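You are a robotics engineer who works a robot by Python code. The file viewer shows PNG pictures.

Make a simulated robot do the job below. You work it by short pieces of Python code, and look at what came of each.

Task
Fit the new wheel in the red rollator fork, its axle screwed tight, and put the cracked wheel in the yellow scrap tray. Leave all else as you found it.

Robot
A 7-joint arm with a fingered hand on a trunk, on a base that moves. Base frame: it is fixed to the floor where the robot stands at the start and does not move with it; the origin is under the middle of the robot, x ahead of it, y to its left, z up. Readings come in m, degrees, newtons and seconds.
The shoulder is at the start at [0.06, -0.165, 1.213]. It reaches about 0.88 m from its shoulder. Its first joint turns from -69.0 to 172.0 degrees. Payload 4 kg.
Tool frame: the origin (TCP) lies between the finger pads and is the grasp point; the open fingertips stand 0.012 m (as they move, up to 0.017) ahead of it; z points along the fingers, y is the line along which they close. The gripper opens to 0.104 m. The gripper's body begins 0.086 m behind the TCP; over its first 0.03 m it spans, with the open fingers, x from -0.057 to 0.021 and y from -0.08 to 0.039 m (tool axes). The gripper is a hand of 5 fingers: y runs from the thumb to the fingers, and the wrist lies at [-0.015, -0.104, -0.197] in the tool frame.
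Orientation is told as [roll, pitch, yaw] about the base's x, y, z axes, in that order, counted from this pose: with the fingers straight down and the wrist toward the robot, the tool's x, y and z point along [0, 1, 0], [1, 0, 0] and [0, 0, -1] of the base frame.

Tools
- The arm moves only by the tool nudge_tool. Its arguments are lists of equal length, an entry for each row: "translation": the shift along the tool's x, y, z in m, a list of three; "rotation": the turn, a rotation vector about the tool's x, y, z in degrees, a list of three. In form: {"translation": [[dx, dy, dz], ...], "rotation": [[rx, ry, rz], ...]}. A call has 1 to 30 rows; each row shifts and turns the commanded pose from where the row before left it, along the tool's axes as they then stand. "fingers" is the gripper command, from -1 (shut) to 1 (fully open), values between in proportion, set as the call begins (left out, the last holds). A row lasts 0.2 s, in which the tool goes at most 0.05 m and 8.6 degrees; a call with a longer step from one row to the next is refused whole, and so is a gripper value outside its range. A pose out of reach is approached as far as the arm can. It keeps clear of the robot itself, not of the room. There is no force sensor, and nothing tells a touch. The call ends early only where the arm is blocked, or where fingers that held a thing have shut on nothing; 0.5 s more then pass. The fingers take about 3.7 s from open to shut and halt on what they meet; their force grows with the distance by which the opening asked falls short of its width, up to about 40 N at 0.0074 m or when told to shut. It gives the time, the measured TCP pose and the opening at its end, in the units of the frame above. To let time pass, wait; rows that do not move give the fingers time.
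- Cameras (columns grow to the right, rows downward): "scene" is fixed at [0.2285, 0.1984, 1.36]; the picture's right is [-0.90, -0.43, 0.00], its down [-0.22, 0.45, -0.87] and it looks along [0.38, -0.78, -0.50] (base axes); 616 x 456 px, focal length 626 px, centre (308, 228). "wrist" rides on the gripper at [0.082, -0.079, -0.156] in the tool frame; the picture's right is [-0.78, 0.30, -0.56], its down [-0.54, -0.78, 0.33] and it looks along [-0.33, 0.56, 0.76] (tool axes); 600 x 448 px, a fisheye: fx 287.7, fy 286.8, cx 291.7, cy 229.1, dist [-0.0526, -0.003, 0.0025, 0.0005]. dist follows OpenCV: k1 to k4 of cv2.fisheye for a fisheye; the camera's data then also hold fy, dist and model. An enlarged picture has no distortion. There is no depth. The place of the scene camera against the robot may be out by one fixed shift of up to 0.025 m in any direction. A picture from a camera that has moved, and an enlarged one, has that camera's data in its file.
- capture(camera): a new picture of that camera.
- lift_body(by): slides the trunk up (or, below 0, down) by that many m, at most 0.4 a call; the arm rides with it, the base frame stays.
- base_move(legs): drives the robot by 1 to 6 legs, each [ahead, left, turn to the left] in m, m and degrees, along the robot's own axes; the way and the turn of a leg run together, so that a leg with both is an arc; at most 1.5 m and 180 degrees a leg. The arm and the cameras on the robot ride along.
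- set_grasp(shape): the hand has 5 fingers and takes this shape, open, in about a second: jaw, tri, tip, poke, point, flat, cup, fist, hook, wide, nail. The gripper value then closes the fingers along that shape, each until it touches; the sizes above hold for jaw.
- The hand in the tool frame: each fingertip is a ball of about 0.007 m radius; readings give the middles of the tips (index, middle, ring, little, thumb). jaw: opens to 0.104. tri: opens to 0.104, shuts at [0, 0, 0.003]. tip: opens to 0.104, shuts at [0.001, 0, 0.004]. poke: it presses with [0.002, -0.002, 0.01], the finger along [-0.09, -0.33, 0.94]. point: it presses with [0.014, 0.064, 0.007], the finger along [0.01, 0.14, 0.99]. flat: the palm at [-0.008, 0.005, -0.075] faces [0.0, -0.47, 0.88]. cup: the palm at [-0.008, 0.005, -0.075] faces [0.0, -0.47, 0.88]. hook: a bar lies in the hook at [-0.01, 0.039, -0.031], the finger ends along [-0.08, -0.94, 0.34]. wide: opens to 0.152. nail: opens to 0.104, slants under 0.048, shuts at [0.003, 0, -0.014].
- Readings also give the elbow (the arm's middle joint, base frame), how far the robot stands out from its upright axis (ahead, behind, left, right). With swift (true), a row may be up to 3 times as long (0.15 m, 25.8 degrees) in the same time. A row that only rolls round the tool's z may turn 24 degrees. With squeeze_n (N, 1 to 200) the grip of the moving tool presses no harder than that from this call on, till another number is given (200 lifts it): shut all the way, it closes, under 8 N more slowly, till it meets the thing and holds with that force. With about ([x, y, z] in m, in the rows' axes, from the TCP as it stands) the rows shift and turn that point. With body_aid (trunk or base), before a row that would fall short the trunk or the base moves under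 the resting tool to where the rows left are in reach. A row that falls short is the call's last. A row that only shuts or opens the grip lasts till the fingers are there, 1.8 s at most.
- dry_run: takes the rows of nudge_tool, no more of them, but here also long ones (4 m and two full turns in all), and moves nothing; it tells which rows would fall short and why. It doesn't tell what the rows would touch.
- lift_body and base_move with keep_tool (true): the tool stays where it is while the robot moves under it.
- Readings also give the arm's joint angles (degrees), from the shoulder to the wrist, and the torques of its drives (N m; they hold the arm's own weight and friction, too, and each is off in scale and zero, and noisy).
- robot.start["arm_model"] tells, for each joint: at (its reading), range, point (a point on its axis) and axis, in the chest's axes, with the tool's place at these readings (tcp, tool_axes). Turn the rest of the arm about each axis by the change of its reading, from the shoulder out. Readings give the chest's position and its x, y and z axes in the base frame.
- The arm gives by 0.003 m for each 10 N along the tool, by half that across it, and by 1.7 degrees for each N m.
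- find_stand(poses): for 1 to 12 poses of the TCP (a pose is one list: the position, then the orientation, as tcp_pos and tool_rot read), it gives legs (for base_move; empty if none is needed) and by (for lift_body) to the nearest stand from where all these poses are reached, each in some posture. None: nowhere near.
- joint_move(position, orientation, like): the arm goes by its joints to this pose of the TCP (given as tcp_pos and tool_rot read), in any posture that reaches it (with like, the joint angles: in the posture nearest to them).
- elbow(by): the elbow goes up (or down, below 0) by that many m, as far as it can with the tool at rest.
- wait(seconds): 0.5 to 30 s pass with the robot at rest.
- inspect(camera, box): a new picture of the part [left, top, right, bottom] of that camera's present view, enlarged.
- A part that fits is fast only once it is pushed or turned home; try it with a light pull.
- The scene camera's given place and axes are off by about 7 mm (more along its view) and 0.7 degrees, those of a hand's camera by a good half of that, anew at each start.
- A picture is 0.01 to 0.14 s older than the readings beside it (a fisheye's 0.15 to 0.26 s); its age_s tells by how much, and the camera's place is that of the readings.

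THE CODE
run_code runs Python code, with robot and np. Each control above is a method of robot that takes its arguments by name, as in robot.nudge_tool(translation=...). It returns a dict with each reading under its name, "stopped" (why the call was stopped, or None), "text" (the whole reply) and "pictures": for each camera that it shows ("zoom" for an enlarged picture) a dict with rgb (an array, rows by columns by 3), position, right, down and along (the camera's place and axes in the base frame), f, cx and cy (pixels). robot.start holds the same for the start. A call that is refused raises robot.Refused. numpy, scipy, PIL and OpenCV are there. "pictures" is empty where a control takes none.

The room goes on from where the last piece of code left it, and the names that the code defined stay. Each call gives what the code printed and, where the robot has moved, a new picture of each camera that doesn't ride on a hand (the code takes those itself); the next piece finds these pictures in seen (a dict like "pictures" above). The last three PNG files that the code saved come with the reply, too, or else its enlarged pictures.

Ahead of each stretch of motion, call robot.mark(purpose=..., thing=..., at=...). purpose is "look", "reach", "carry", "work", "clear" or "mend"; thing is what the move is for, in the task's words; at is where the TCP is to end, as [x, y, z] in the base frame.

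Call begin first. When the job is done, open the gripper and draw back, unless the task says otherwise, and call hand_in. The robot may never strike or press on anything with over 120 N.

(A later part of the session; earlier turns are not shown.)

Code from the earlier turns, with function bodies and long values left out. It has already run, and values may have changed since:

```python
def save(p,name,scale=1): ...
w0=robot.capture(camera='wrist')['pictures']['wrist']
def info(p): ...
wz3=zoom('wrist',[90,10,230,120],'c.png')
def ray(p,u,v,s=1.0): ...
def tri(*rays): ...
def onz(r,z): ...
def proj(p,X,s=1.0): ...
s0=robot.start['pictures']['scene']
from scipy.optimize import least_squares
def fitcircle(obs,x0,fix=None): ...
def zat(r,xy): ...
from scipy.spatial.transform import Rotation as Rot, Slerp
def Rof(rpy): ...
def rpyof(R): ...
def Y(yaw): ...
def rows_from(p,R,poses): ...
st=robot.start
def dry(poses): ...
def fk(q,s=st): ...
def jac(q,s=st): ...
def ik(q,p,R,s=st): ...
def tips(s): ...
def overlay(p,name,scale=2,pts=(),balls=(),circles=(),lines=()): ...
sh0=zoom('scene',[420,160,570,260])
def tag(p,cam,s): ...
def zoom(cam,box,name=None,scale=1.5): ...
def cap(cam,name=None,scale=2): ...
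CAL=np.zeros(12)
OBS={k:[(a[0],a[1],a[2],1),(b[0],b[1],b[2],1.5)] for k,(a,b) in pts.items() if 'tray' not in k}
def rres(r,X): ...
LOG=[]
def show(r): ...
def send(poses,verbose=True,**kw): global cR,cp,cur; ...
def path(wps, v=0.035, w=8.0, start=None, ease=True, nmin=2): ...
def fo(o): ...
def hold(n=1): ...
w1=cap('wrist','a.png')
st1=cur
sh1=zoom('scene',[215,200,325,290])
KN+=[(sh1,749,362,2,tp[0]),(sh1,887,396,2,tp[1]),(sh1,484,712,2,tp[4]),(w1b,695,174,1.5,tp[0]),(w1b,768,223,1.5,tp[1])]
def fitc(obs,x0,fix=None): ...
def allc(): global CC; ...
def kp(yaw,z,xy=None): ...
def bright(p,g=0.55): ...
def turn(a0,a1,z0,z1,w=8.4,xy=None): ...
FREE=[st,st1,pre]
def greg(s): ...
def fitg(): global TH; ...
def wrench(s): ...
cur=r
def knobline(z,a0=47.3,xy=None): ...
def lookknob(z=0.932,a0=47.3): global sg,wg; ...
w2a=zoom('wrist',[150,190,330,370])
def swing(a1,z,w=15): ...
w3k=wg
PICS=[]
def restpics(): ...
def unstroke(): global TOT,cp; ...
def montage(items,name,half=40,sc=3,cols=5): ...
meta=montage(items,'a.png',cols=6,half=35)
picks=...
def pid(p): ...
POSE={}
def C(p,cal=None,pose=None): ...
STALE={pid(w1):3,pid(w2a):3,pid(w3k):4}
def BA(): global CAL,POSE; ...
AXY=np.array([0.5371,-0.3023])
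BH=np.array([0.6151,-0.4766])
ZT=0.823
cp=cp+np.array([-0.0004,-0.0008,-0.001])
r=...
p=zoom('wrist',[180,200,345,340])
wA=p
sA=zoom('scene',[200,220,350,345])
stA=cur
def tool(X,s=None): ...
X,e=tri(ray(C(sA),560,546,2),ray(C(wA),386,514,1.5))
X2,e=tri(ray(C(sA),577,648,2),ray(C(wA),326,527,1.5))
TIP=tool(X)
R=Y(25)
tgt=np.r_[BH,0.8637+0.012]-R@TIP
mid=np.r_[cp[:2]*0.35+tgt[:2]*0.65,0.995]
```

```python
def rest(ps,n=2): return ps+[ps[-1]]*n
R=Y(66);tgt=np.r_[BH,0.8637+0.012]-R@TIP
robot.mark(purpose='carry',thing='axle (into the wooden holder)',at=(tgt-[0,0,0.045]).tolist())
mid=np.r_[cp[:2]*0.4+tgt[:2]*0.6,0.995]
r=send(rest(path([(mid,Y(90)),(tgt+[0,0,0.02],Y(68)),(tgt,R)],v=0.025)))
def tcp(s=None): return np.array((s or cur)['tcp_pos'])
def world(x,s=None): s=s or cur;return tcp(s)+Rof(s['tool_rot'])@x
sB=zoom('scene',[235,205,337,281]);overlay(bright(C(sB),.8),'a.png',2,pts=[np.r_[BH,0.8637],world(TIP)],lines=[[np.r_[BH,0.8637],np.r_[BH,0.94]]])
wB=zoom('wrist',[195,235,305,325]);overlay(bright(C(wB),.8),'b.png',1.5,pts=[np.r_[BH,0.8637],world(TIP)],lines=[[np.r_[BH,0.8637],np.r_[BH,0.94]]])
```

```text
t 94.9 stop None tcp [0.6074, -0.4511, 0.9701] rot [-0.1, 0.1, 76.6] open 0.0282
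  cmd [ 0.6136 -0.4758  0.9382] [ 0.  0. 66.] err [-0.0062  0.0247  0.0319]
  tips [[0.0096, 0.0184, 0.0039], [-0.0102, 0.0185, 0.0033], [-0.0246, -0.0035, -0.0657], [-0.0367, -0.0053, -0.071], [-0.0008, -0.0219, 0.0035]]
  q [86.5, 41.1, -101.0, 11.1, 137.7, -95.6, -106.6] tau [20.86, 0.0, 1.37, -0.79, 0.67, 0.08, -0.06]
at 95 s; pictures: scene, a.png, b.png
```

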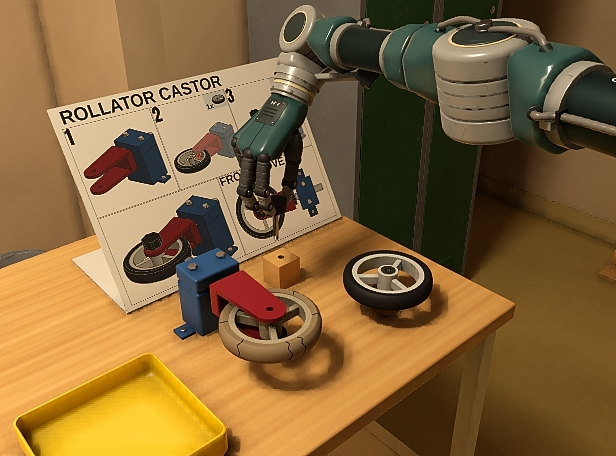

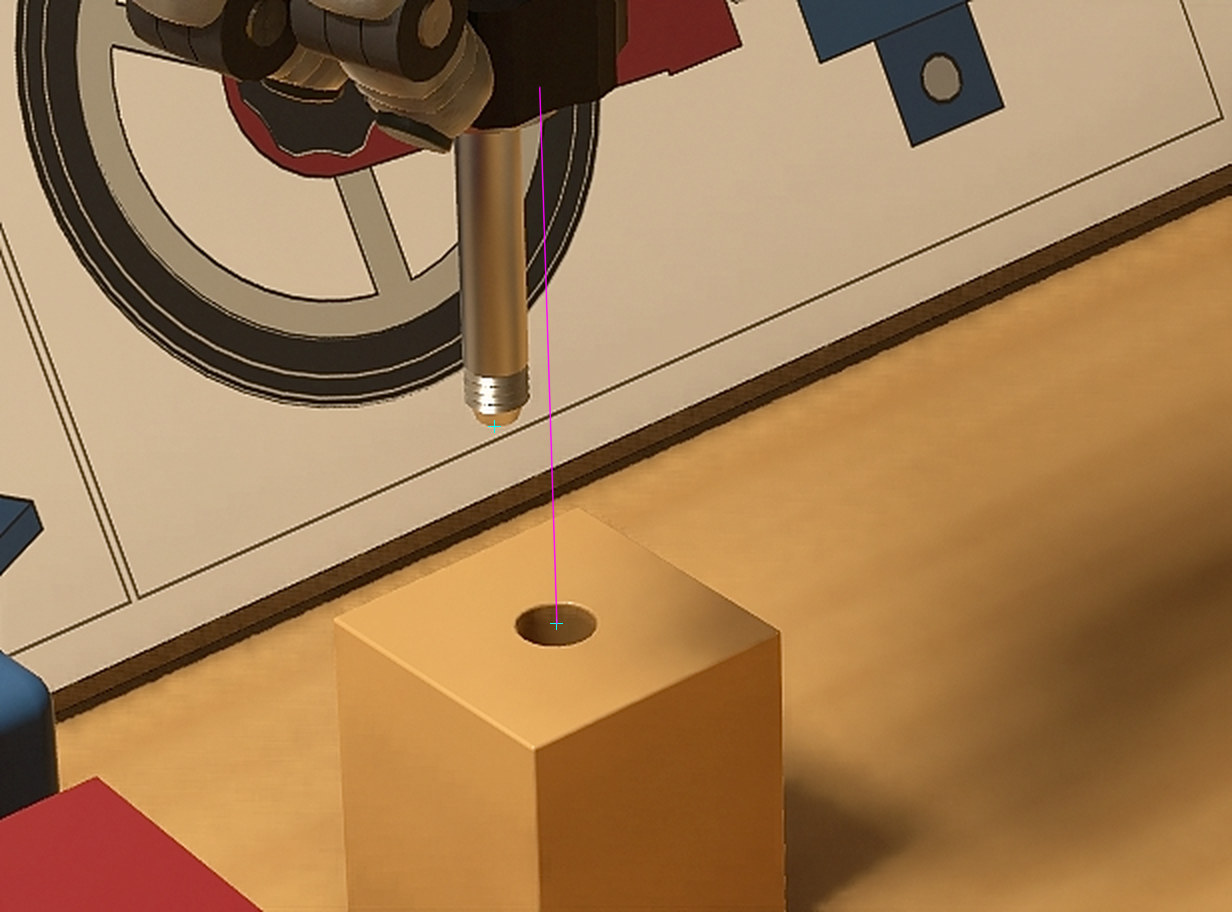

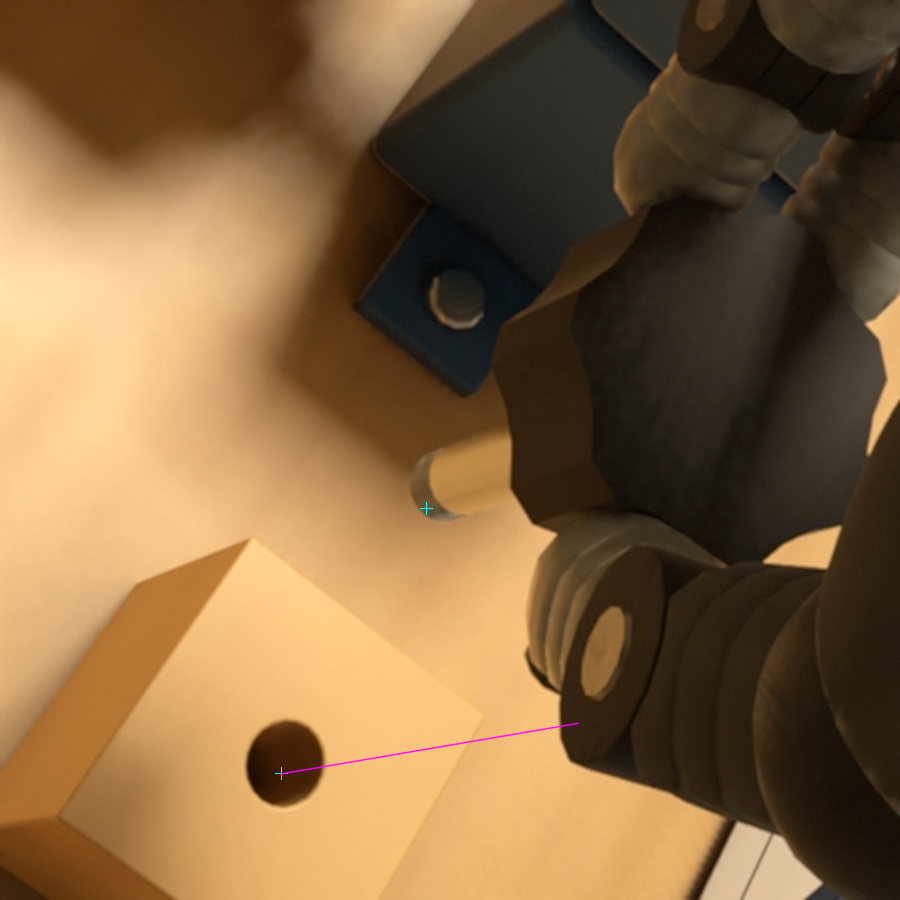

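```python
print(cur['text'])
print(wB['position'],world(np.array([.082,-.079,-.156])))
def campose(p):
    # tool pose from a wrist picture's data
    Mt=Rof(st['tool_rot']).T@np.c_[w0['right'],w0['down'],w0['along']];ot=tool(w0['position'],st)
    R=Rot.from_matrix(np.c_[p['right'],p['down'],p['along']]@Mt.T).as_matrix()
    return p['position']-R@ot,R
pp,RR=campose(cap('wrist'));print(pp,rpyof(RR),campose(wB)[0],campose(wA)[0],tcp(stA))
cp,cR=pp,RR
for yw in (45,30,15):
    R=Y(yw);tgt=np.r_[BH,0.8637+0.012]-R@TIP
    print(yw);dry(path([(tgt+[0,0,0.015],Y(yw+3)),(tgt,R),(tgt-[0,0,0.05],R)]))
```

```text
t: 94.9
tcp_pos: [0.6074, -0.4511, 0.9701]
tool_rot: [-0.1, 0.1, 76.6]
opening: 0.0282
shape: tri
fingertips: [[0.0096, 0.0184, 0.0039], [-0.0102, 0.0185, 0.0033], [-0.0246, -0.0035, -0.0657], [-0.0367, -0.0053, -0.071], [-0.0008, -0.0219, 0.0035]]
joint angles: [86.5, 41.1, -101.0, 11.1, 137.7, -95.6, -106.6]
joint torques: [20.86, 0.0, 1.37, -0.79, 0.67, 0.08, -0.06]
elbow: [0.33, -0.3755, 1.196]
out of reach, approached as far as the arm can: row 9 (row 9: the arm is stretched; short by 0.016 m and 4.0 degrees)
joints allow a turn about the tool's z of: [0.0, 0.0]
trunk travel left (down, up): [-0.712, 0.198]
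robot x, y, heading: [-0.0015, 0.0008, -0.2]
stands out: [0.674, 0.24, 0.24, 0.619]
chest position: [0.0037, -0.0036, 1.2159]
chest axes: [[1.0, -0.0001, -0.0031], [0.0001, 1.0, 0.0039], [0.0031, -0.0039, 1.0]]
[ 0.5098 -0.5065  1.1281] [ 0.5091 -0.5086  1.1261]
[ 0.6072 -0.4499  0.971 ] [ 0.0855  0.0832 76.4445] [ 0.6072 -0.4499  0.971 ] [ 0.5378 -0.3023  0.9947] [ 0.5373 -0.3017  0.9959]
45
every row is in reach
fingertips at the last pose, as now bent (base frame): [[0.618, -0.456, 0.885], [0.631, -0.47, 0.886], [0.625, -0.497, 0.954], [0.632, -0.506, 0.96], [0.595, -0.491, 0.886]]
30
every row is in reach
fingertips at the last pose, as now bent (base frame): [[0.623, -0.458, 0.885], [0.632, -0.475, 0.886], [0.619, -0.499, 0.954], [0.624, -0.511, 0.96], [0.592, -0.487, 0.886]]
15
every row is in reach
fingertips at the last pose, as now bent (base frame): [[0.627, -0.462, 0.886], [0.632, -0.48, 0.887], [0.613, -0.501, 0.955], [0.615, -0.513, 0.961], [0.59, -0.481, 0.886]]
at 95 s; pictures: scene
```

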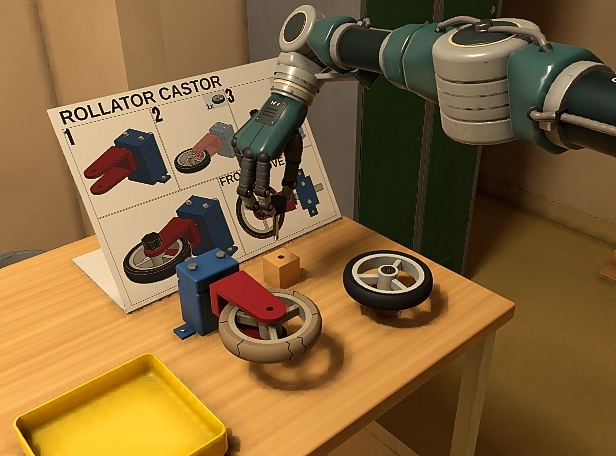

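```python
def send(poses,verbose=True,**kw):
    global cp,cR,cur
    for i in range(0,len(poses),30):
        ch=poses[i:i+30]
        T,W=rows_from(cp,cR,ch)
        T=np.round(T,6).tolist();W=np.round(W,4).tolist()
        if len(ch)>2:
            d=robot.dry_run(translation=T,rotation=W)
            if 'every row is in reach' not in d['text']: raise RuntimeError(d['text'])
        r=robot.nudge_tool(translation=T,rotation=W,**kw)
        cp,cR=np.array(ch[-1][0],float),ch[-1][1];cur=r;LOG.append(r)
        if r['stopped'] or 'out of reach' in r['text']:
            print('STOPPED',r['text']);cp=np.array(r['tcp_pos']);cR=Rof(r['tool_rot']);raise RuntimeError('stopped')
    if verbose: show(r)
    return r
def toolray(p,u,v,s):
    pp,RR=campose(p);o,d=ray(C(p,pose={}),u,v,s);return RR.T@(o-pp),RR.T@d
TIP=onz(toolray(wA,386,514,1.5),0.0617);print(TIP,onz(toolray(wB,438,486,1.5),0.0617))
R=Y(25);tgt=np.r_[BH,0.8637+0.016]-R@TIP
robot.mark(purpose='carry',thing='axle (into the wooden holder)',at=(tgt-[0,0,0.05]).tolist())
r=send(rest(path([(np.r_[(cp[:2]+tgt[:2])/2,0.965],Y(48)),(tgt,R)],v=0.025)))
def looktip(H):
    global sB,wB
    uv=proj(C(s0),H)[0]
    sB=zoom('scene',[uv[0]-51,uv[1]-56,uv[0]+51,uv[1]+20]);wB=zoom('wrist',[195,235,305,325])
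    pp,RR=campose(wB);print('pic pose',pp,rpyof(RR))
    X=pp+RR@TIP
    for p,n,s in((sB,'a.png',2),(wB,'b.png',1.5)): overlay(bright(C(p),.8),n,s,pts=[H,X],lines=[[H,H+[0,0,0.07]]])
looktip(np.r_[BH,0.8637])
```

```text
[-0.0019  0.0009  0.0617] [-0.002   0.0011  0.0617]
t 97.3 stop None tcp [0.6108, -0.4771, 0.942] rot [0.0, -0.4, 24.8] open 0.0274
  cmd [ 0.6135 -0.4752  0.9414] [ 0.  0. 25.] err [-0.0027 -0.0019  0.0006]
  tips [[0.0096, 0.0184, 0.0039], [-0.0087, 0.0192, 0.0045], [-0.0246, -0.0035, -0.0657], [-0.0367, -0.0053, -0.071], [0.0013, -0.0217, 0.0023]]
  q [92.0, 66.7, -108.7, 60.5, 125.7, -46.0, -45.8] tau [15.3, -1.44, 6.69, -0.77, 0.55, 0.66, -0.13]
pic pose [ 0.6118 -0.475   0.9426] [ 0.0782 -0.3817 24.889 ]
at 97 s; pictures: scene, a.png, b.png
```

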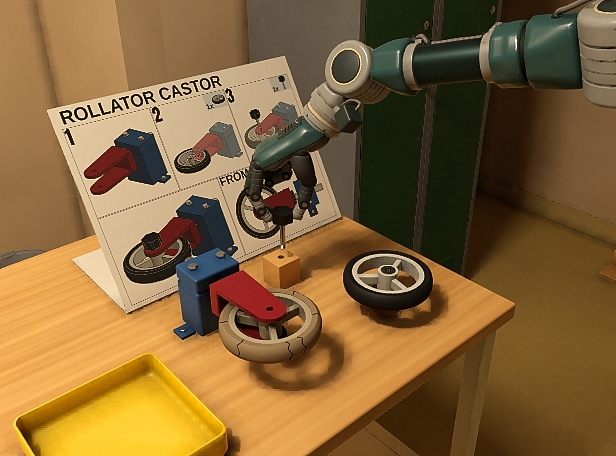

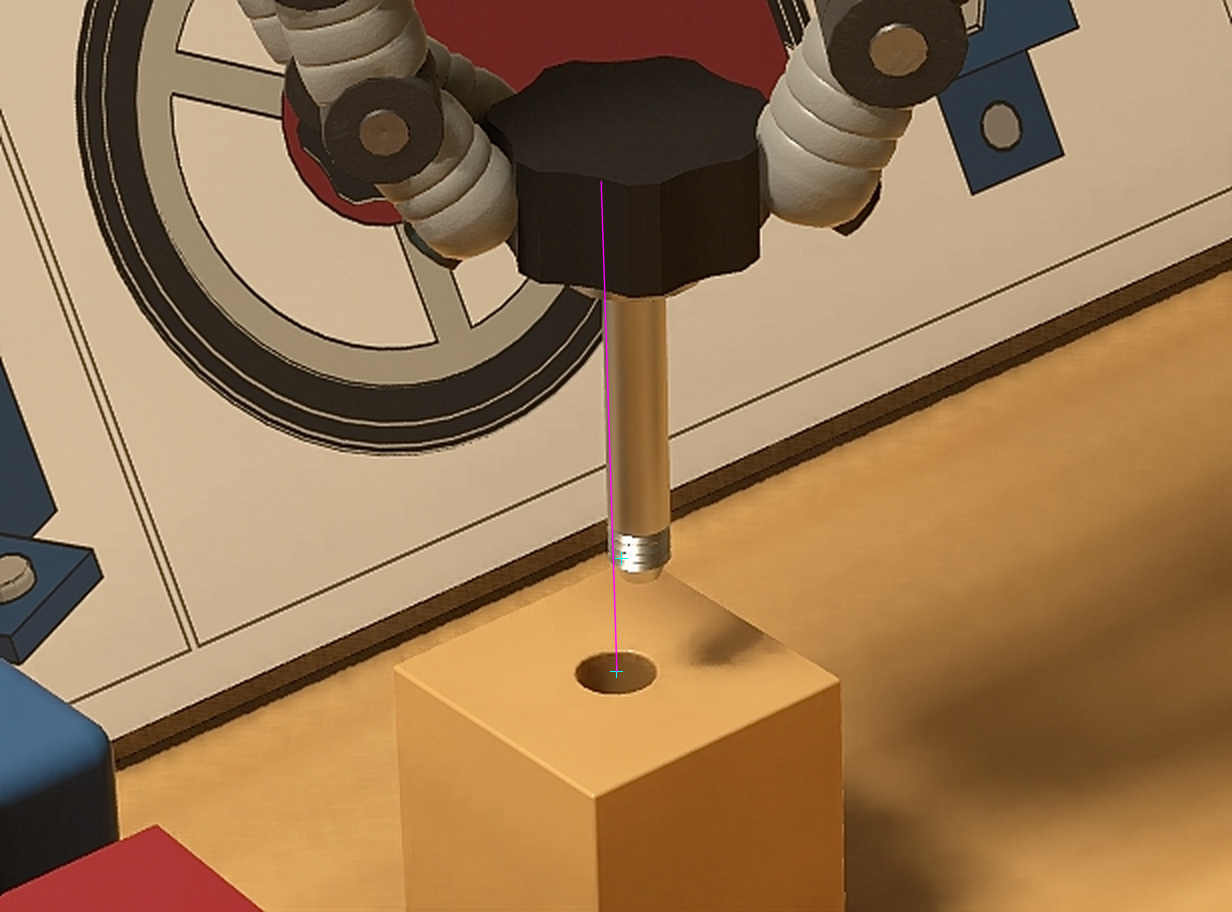

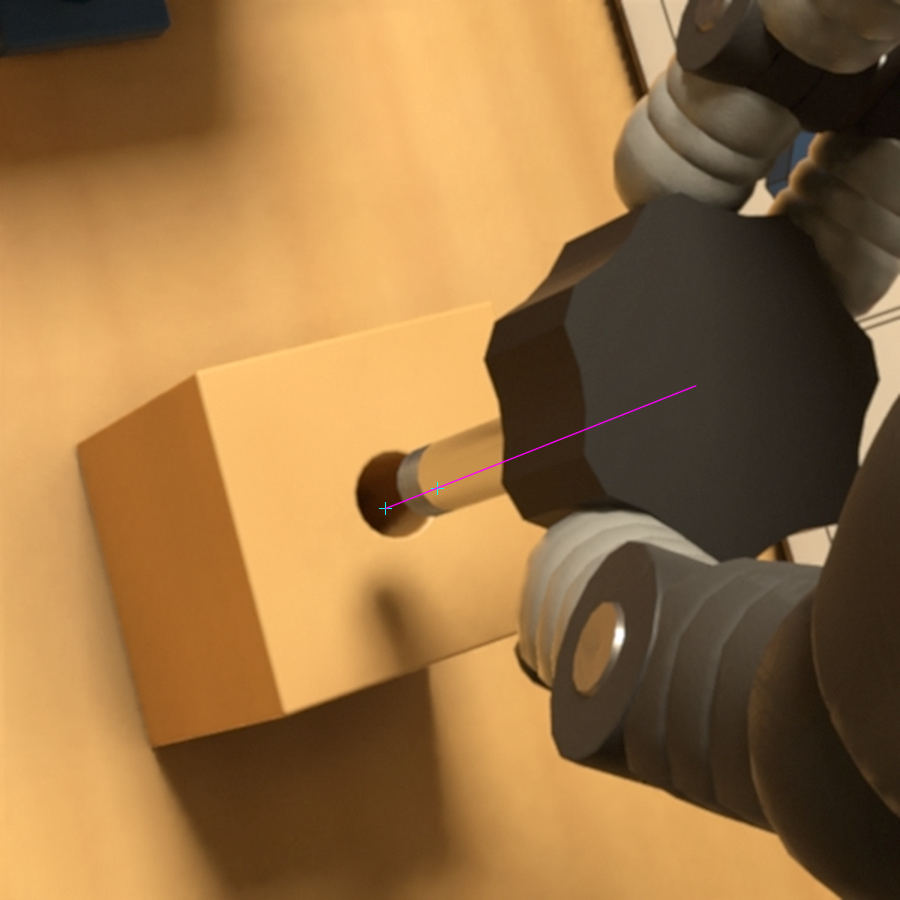

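```python
def reloff(H,ts,hs,tw,hw):
    Hs=onz(ray(C(sB),*hs,2),H[2]);Hw=onz(ray(C(wB),*hw,1.5),H[2])
    a=ray(C(sB),*ts,2);b=ray(C(wB),*tw,1.5)
    X,e=tri((a[0]-Hs,a[1]),(b[0]-Hw,b[1]));print('Hs',Hs,'Hw',Hw,'tip-hole',X,e);return X
d=reloff(np.r_[BH,0.8637],(640,558),(616,672),(427,481),(395,494))
d2=reloff(np.r_[BH,0.8637],(634,122),(616,672),(722,378),(395,494))
```

```text
Hs [ 0.6151 -0.4764  0.8637] Hw [ 0.6172 -0.4761  0.8637] tip-hole [-0.0048  0.0016  0.0189] [0.0001, 0.0001]
Hs [ 0.6151 -0.4764  0.8637] Hw [ 0.6172 -0.4761  0.8637] tip-hole [-0.0052  0.0004  0.0793] [0.0002, 0.0002]
at 97 s; pictures: none, as the robot has not moved
```

```python
c0=cp.copy()
r=send(rest([(c0+[0.003,-0.001,-0.003],cR),(c0+[0.0047,-0.0014,-0.008],cR),(c0+[0.0047,-0.0014,-0.013],cR)],1))
looktip(np.r_[BH,0.8637])
```

```text
t 98.8 stop None tcp [0.6149, -0.4772, 0.9311] rot [0.0, -0.4, 24.9] open 0.0265
  cmd [ 0.6182 -0.4766  0.9284] [ 0.  0. 25.] err [-0.0033 -0.0006  0.0027]
  tips [[0.0098, 0.0199, 0.0038], [-0.0091, 0.0197, 0.0041], [-0.0246, -0.0035, -0.0657], [-0.0367, -0.0053, -0.071], [0.0003, -0.0224, 0.0034]]
  q [89.6, 65.3, -107.7, 58.2, 127.2, -45.5, -47.8] tau [16.51, 0.22, 6.1, -0.71, 0.37, 0.72, -0.03]
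pic pose [ 0.6156 -0.4766  0.9302] [ 0.0847 -0.3945 24.8962]
at 99 s; pictures: scene, a.png, b.png
```

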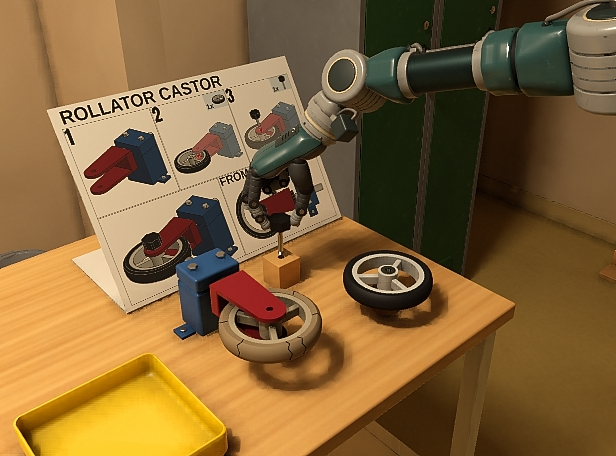

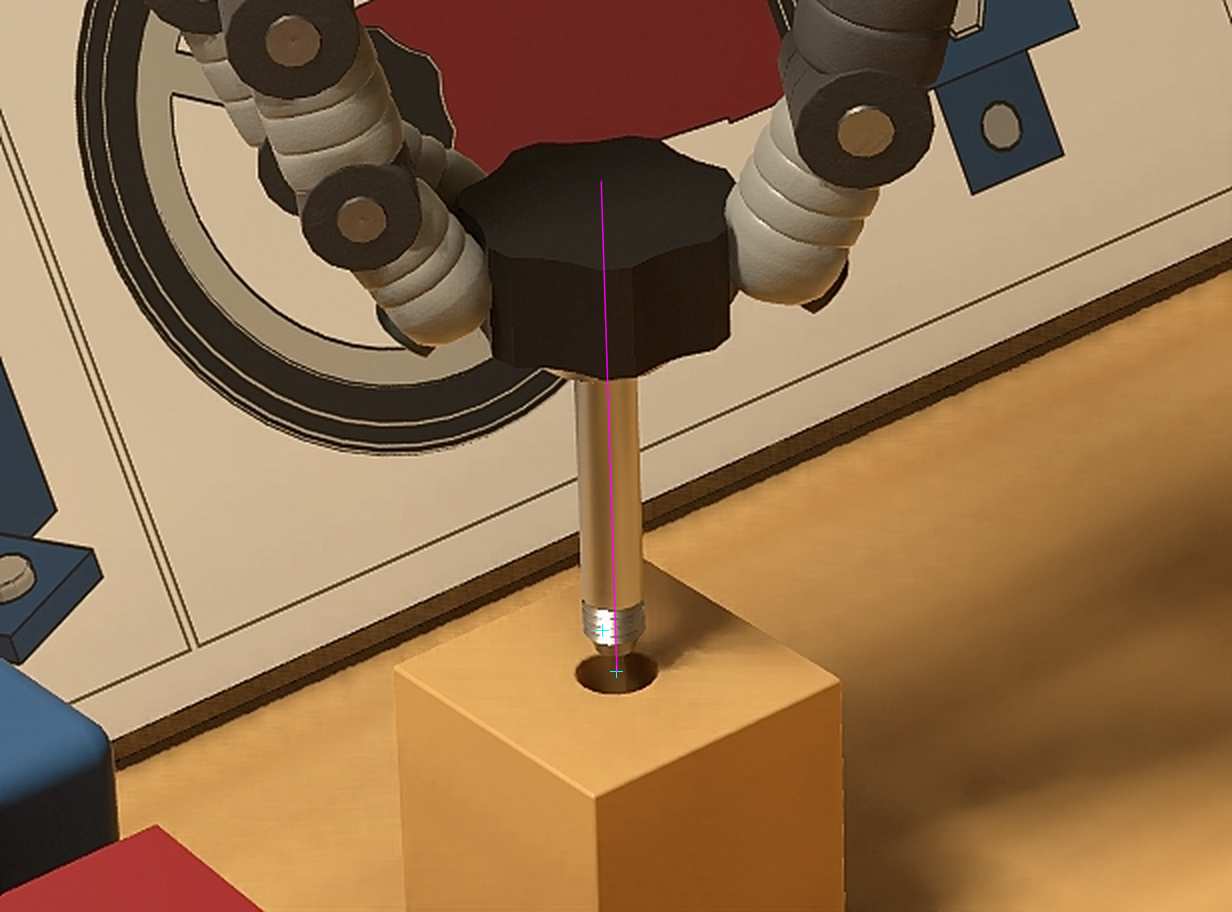

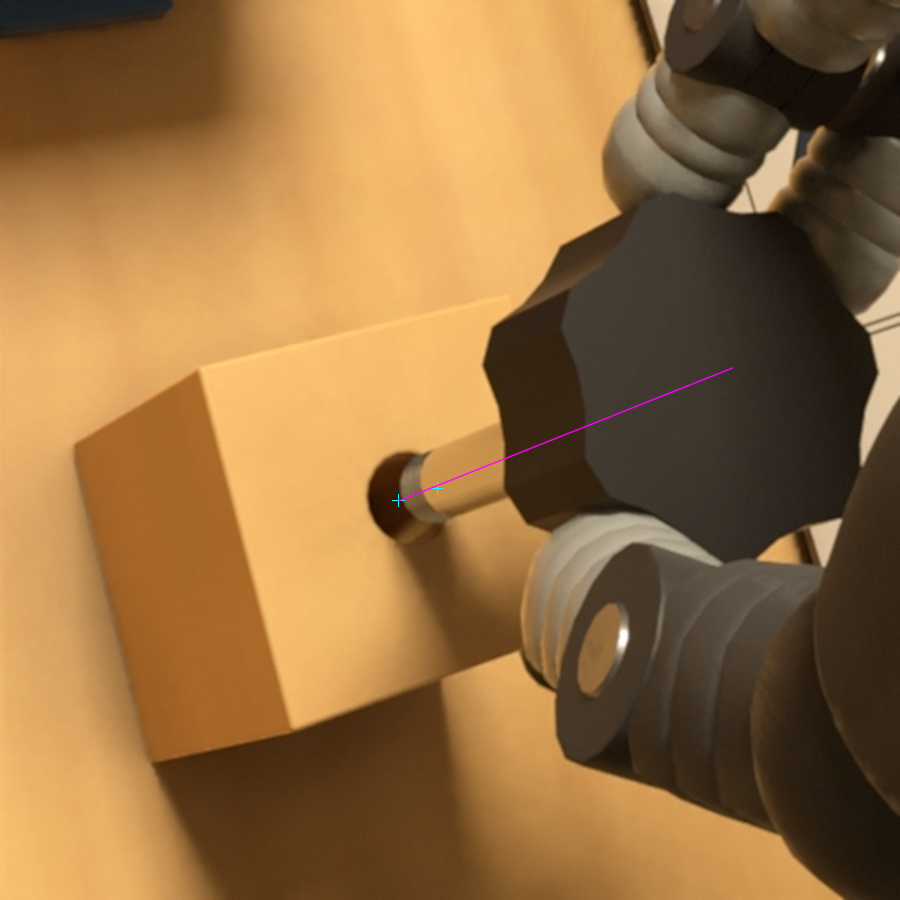

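```python
d=reloff(np.r_[BH,0.8637],(614,633),(616,672),(431,487),(408,498))
FREE+=[LOG[-1],LOG[-2]];fitg()
c0=cp.copy();z0=0.9306
r=send(rest([(c0+[0,0,-dz],cR) for dz in (0.003,0.008,0.014,0.021,0.028,0.033,0.036)],1));wrench(r)
looktip(np.r_[BH,0.8637])
```

```text
Hs [ 0.6151 -0.4764  0.8637] Hw [ 0.6162 -0.4772  0.8637] tip-hole [0.0001 0.0001 0.0058] [0.0001, 0.0001]
[ 3.2406  2.4571  0.93    0.0322  0.7367  0.7839  0.8121 -0.3465 -0.6327  0.4682  0.0272  0.227  -0.0985]
[[-0.25 -0.75 -0.05 -0.31 -0.02  0.01 -0.  ]
 [ 0.34  0.28 -0.24  0.34 -0.01 -0.03  0.02]
 [-0.29  0.33  0.08  0.29 -0.08  0.08 -0.01]
 [ 0.32 -0.   -0.05  0.1   0.01  0.03  0.02]
 [-0.25 -0.09  0.17 -0.08  0.02 -0.02 -0.05]
 [ 0.08 -0.25 -0.08  0.14  0.03  0.   -0.01]
 [ 0.34  0.08 -0.15 -0.02  0.01  0.04 -0.  ]
 [-0.19  0.17 -0.13 -0.04  0.01  0.04  0.01]
 [ 0.81  0.44 -0.19  0.01 -0.07  0.02  0.05]
 [-0.1  -0.55  0.21 -0.09  0.12 -0.06 -0.05]]
t 100.6 stop None tcp [0.6145, -0.4771, 0.8949] rot [0.0, -0.4, 24.9] open 0.0277
  cmd [ 0.6182 -0.4766  0.8924] [ 0.  0. 25.] err [-0.0037 -0.0005  0.0025]
  tips [[0.0085, 0.0195, 0.0038], [-0.0102, 0.0198, 0.0039], [-0.0246, -0.0035, -0.0657], [-0.0367, -0.0053, -0.071], [0.0015, -0.022, 0.0026]]
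  q [86.2, 63.6, -109.6, 55.7, 132.7, -42.1, -52.5] tau [15.94, 0.55, 6.04, -1.03, 0.49, 0.72, -0.13]
dtau [ 0.03 -0.16  0.11 -0.06  0.05  0.07 -0.05] F on world [ 1.  -0.6 -0.5] tool [-1.   0.7  0.5] M [0.2  0.02 0.17] sd [2.36 1.27 1.11 0.33 0.41 0.27]
pic pose [ 0.614  -0.4775  0.8938] [ 0.0894 -0.3731 24.8926]
at 101 s; pictures: scene, a.png, b.png
```

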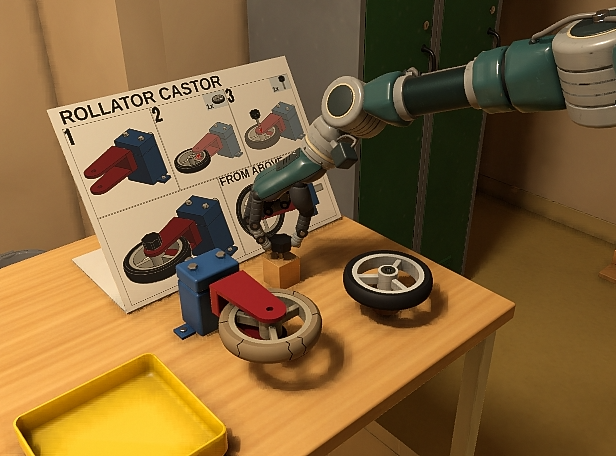

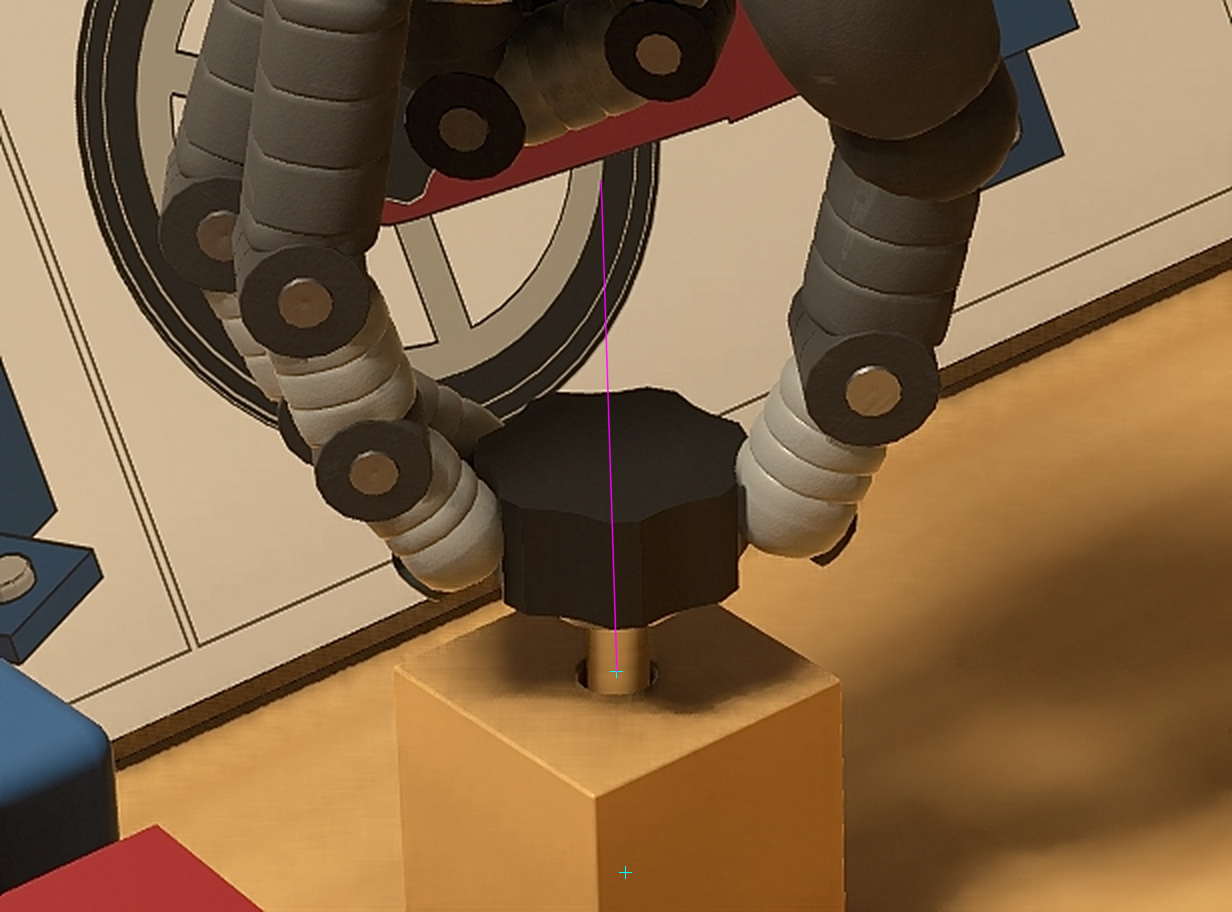

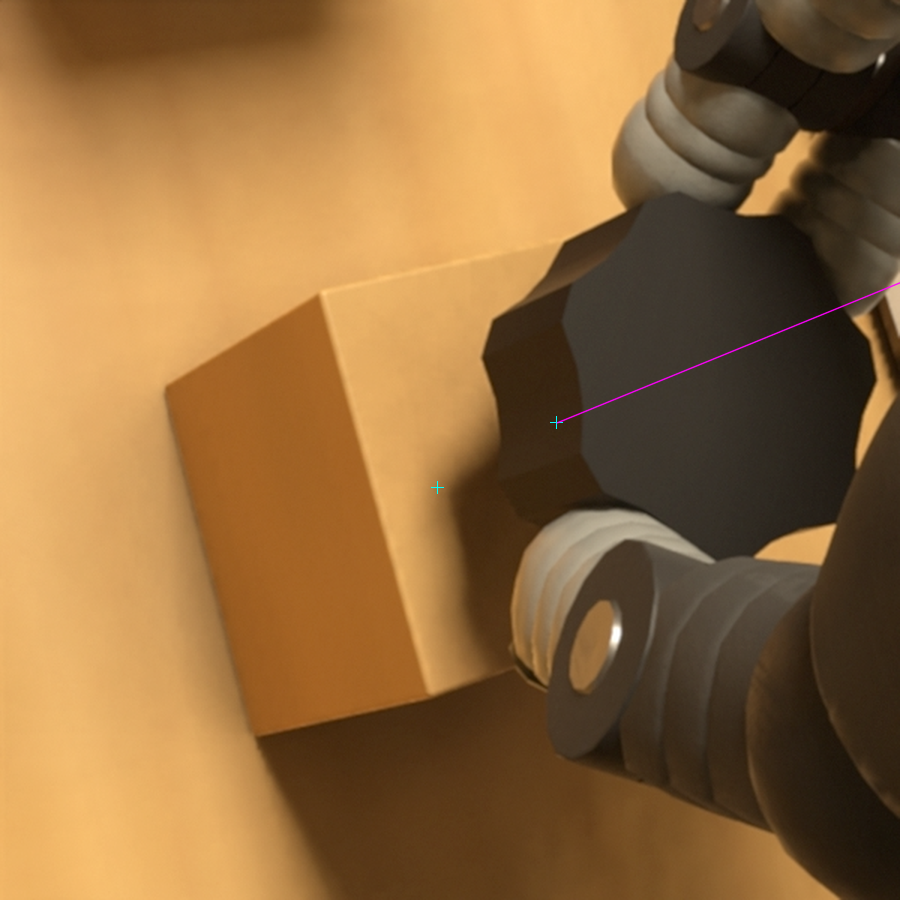

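```python
cp=cp+np.array([-0.0033,-0.0006,0.002])
c0=cp.copy()
r=send([(c0+[0.0002,0,-dz],cR) for dz in (0.002,0.004)]);wrench(r)
robot.mark(purpose='clear',thing='axle',at=[0.605,-0.455,0.965])
r=send(hold(1),fingers=fo(0.055));REL=tcp()
wK=zoom('wrist',[215,200,345,330]);sK=zoom('scene',[230,205,332,281]);save(bright(wK),'a.png',1.5)
r=send(path([(cp+[0,0,0.035],Y(25)),(np.array([0.58,-0.40,0.975]),Y(45)),(np.r_[AXY,0.965],Y(66))],v=0.03),fingers=1)
robot.mark(purpose='reach',thing='cracked wheel',at=[*AXY,0.89])
r=robot.set_grasp(shape='wide');cur=r;show(r);FREE.append(r)
w4=cap('wrist','b.png');st4=cur
sK2=zoom('scene',[230,205,332,281]);save(bright(sK2,.7),'c.png',2)
```

```text
t 101.3 stop None tcp [0.6152, -0.4769, 0.8905] rot [0.0, -0.4, 24.9] open 0.0277
  cmd [ 0.6151 -0.4772  0.8904] [ 0.  0. 25.] err [0.0001 0.0003 0.0001]
  tips [[0.0085, 0.0195, 0.0038], [-0.0102, 0.0198, 0.0039], [-0.0246, -0.0035, -0.0657], [-0.0367, -0.0053, -0.071], [0.0015, -0.022, 0.0026]]
  q [85.5, 63.4, -109.3, 55.5, 132.9, -41.8, -52.8] tau [15.85, 1.04, 6.06, -1.06, 0.53, 0.74, -0.16]
dtau [-0.09  0.14  0.16 -0.09  0.09  0.09 -0.08] F on world [ 0.3 -0.8 -0.5] tool [-0.9 -0.   0.5] M [ 0.29 -0.2   0.2 ] sd [2.36 1.27 1.12 0.33 0.41 0.27]
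t 103.0 stop None tcp [0.6153, -0.4769, 0.8907] rot [0.0, -0.4, 24.9] open 0.055
  cmd [ 0.6151 -0.4772  0.8904] [ 0.  0. 25.] err [0.0002 0.0003 0.0003]
  tips [[0.0076, 0.034, 0.0048], [-0.0093, 0.0351, 0.0038], [-0.025, -0.0061, -0.0567], [-0.0367, -0.0081, -0.0629], [0.0001, -0.0357, 0.003]]
  q [85.6, 63.3, -109.3, 55.4, 133.0, -41.8, -52.8] tau [16.04, 0.83, 5.71, -1.01, 0.43, 0.66, -0.09]
t 106.3 stop None tcp [0.5373, -0.3024, 0.9646] rot [-0.2, -0.2, 65.5] open 0.098
  cmd [ 0.5371 -0.3023  0.965 ] [ 0.  0. 66.] err [ 0.0002 -0.0001 -0.0004]
  tips [[0.0081, 0.0566, 0.0029], [-0.0094, 0.059, 0.0041], [-0.0248, -0.0062, -0.0553], [-0.0372, -0.0089, -0.0617], [-0.0011, -0.0584, 0.0015]]
  q [96.6, 69.0, -108.3, 87.5, 125.3, -55.5, -61.2] tau [14.39, -2.13, 7.36, 0.21, 0.56, 0.61, -0.08]
t 107.2 stop None tcp [0.5367, -0.3028, 0.9642] rot [-0.2, -0.2, 65.5] open 0.1509
  cmd [ 0.5371 -0.3023  0.965 ] [ 0.  0. 66.] err [-0.0004 -0.0005 -0.0008]
  tips [[0.0061, 0.0826, -0.0147], [-0.0113, 0.0824, -0.0131], [-0.0296, 0.0756, -0.0119], [-0.0471, 0.0691, -0.0289], [0.0003, -0.0847, -0.0149]]
  q [96.6, 69.0, -108.2, 87.5, 125.3, -55.6, -61.3] tau [14.82, -1.98, 7.43, 0.41, 0.65, 0.64, -0.16]
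at 107 s; pictures: scene, a.png, b.png, c.png
```

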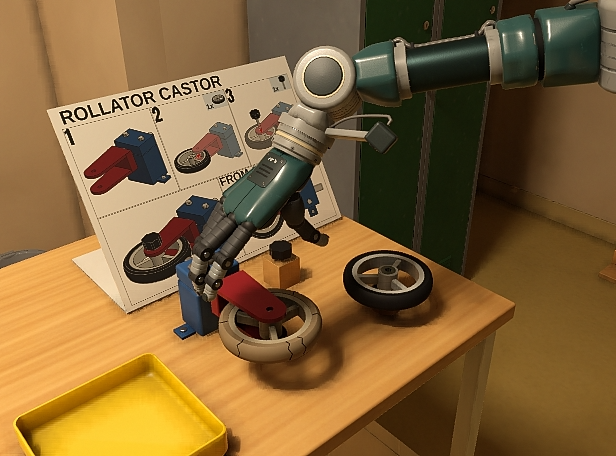

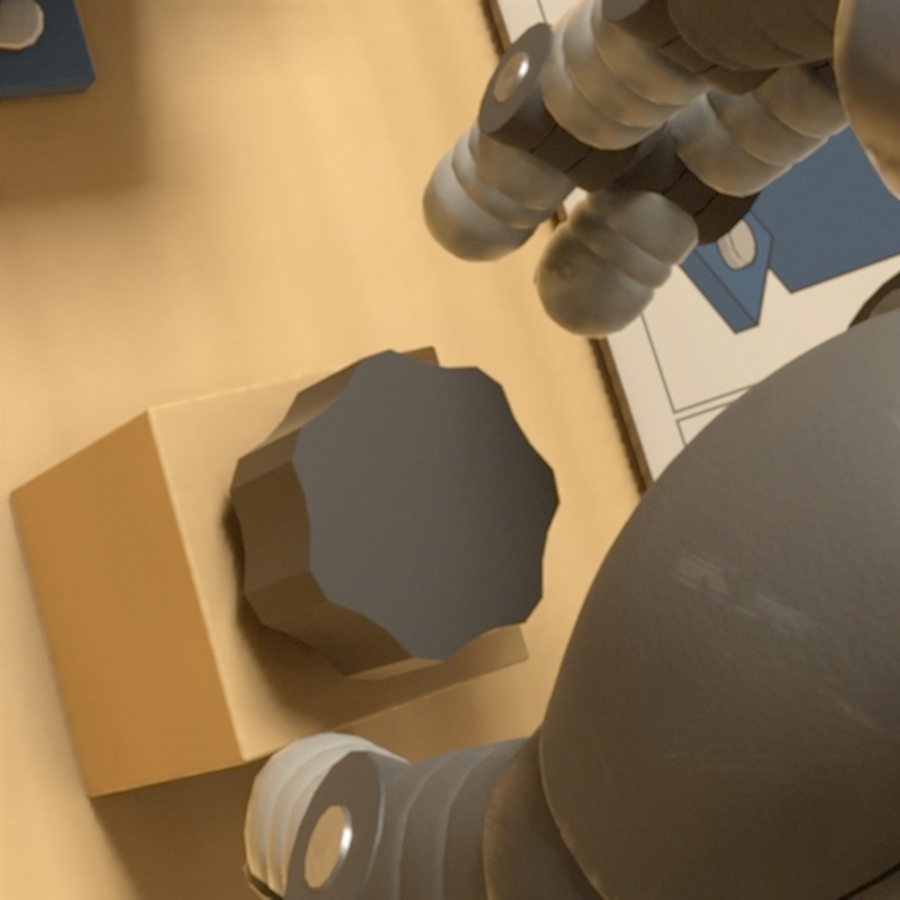

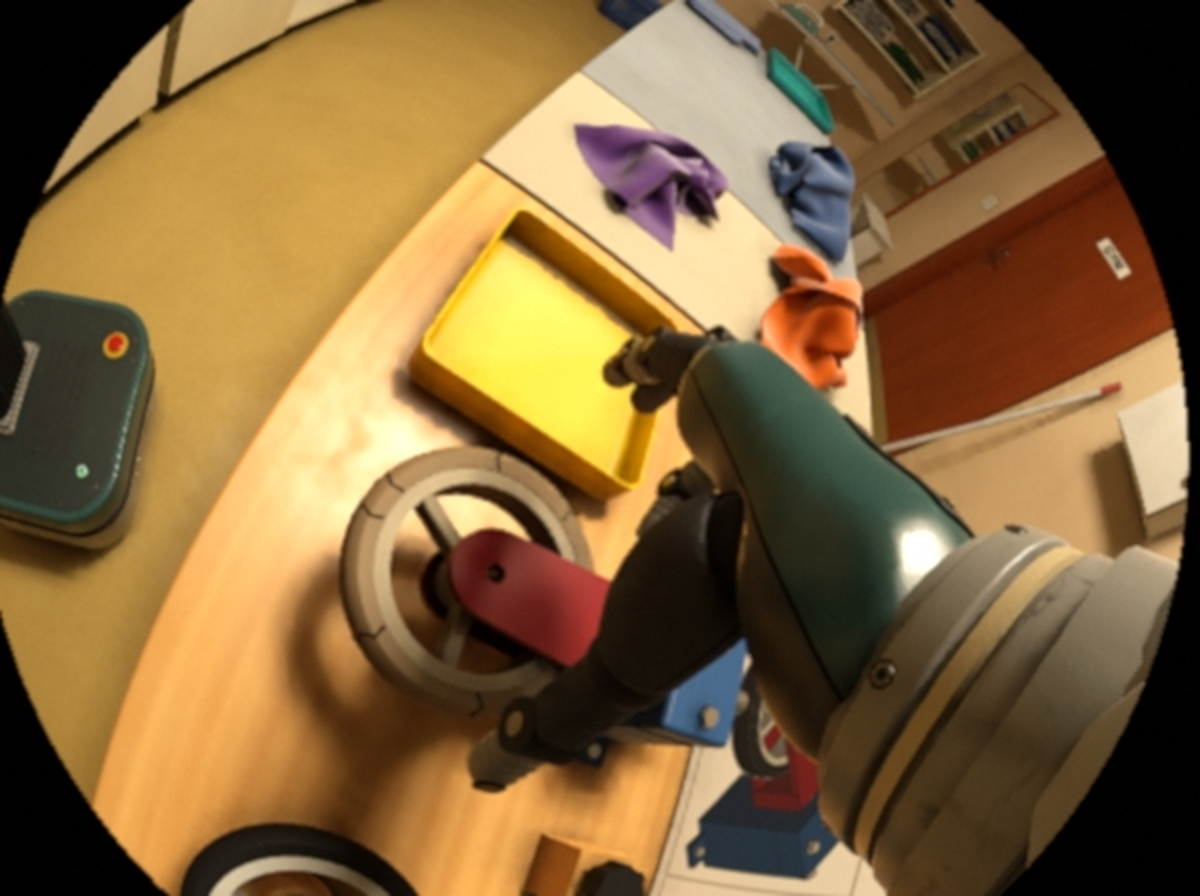

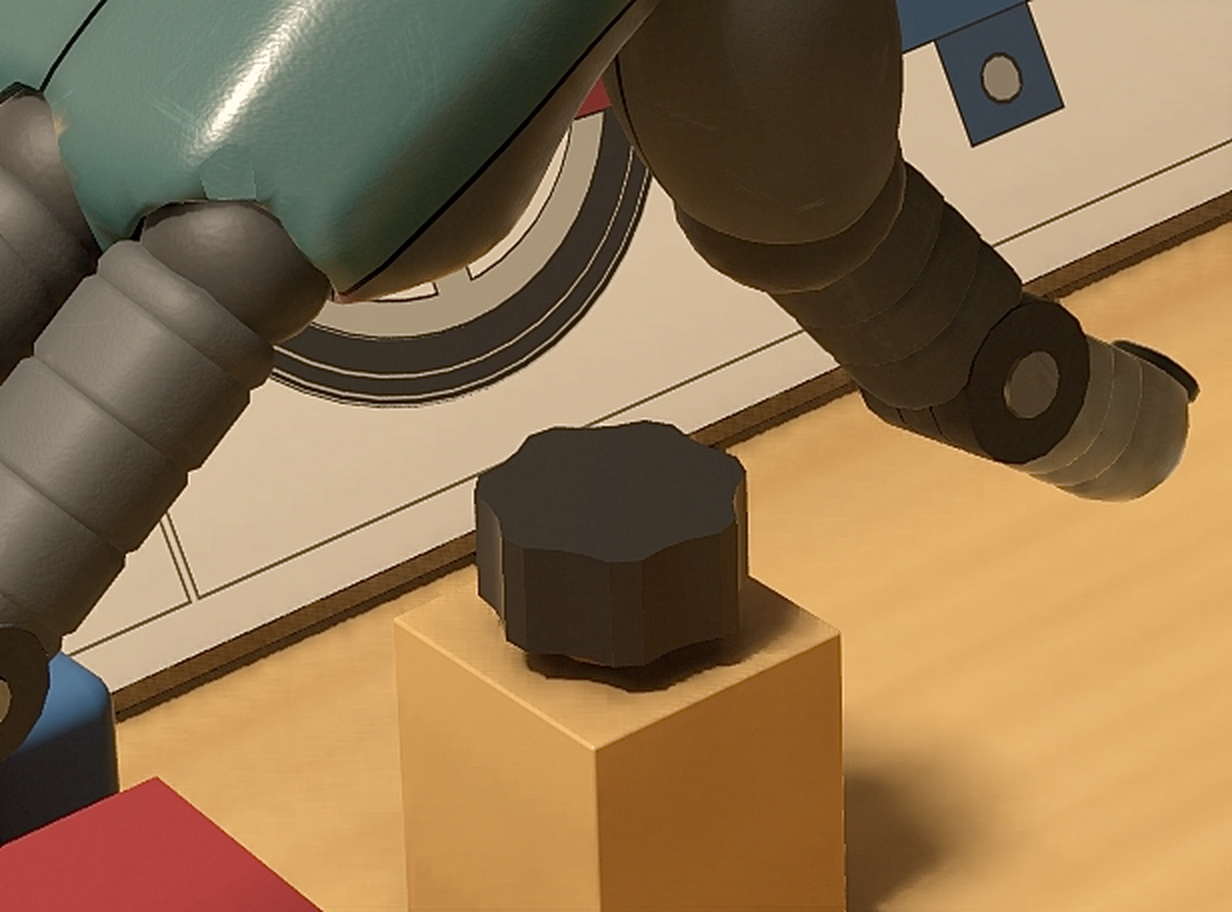

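```python
T1=tri(ray(C(wz3),287,385,1.5),ray(C(w4),519,210,2));T2=tri(ray(C(wz3),545,726,1.5),ray(C(w4),421,347,2),ray(C(s0),226,431));T3=tri(ray(C(wz3),835,688,1.5),ray(C(w4),638,487,2),ray(C(s0),151,353));T4=tri(ray(C(wz3),647,425,1.5),ray(C(s0),14,420))
for t in(T1,T2,T3,T4):print(t)
TC=np.mean([t[0] for t in(T1,T2,T3,T4)],0);print(TC,np.linalg.norm(T1[0]-T2[0]),np.linalg.norm(T3[0]-T2[0]))
w4z=zoom('wrist',[160,210,320,365])
R=Y(66);G=np.r_[AXY,0.892]-R@np.array([-0.002,-0.0005,0])
robot.mark(purpose='reach',thing='cracked wheel',at=G.tolist())
r=send(rest(path([(G,R)],v=0.02),1),fingers=0.137/0.152*2-1)
p=zoom('scene',[185,245,345,365]);overlay(bright(C(p),.7),'a.png',2,balls=tips(cur))
p=zoom('wrist',[170,160,400,400]);overlay(bright(C(p),.7),'b.png',1.7)
```

```text
(array([ 0.5777, -0.0204,  0.8573]), [0.0011, 0.0011])
(array([ 0.5164, -0.1643,  0.8531]), [0.001, 0.0008, 0.0004])
(array([ 0.6653, -0.2278,  0.855 ]), [0.0008, 0.0018, 0.001])
(array([ 0.7305, -0.0775,  0.8549]), [0.0001, 0.0001])
[ 0.6225 -0.1225  0.8551] 0.15645279577550225 0.16191152207969067
t 108.9 stop None tcp [0.5352, -0.3005, 0.8895] rot [-0.3, -0.1, 65.4] open 0.1391
  cmd [ 0.5355 -0.301   0.892 ] [ 0.  0. 66.] err [-0.0003  0.0005 -0.0025]
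  tips [[0.006, 0.0745, -0.0076], [-0.0114, 0.0746, -0.008], [-0.0285, 0.0754, -0.0106], [-0.0435, 0.0703, -0.0303], [-0.0004, -0.0767, -0.0085]]
  q [88.0, 66.5, -109.8, 84.4, 128.0, -47.6, -68.1] tau [14.11, -0.56, 6.94, 0.36, 0.61, 0.56, -0.12]
at 109 s; pictures: scene, a.png, b.png
```

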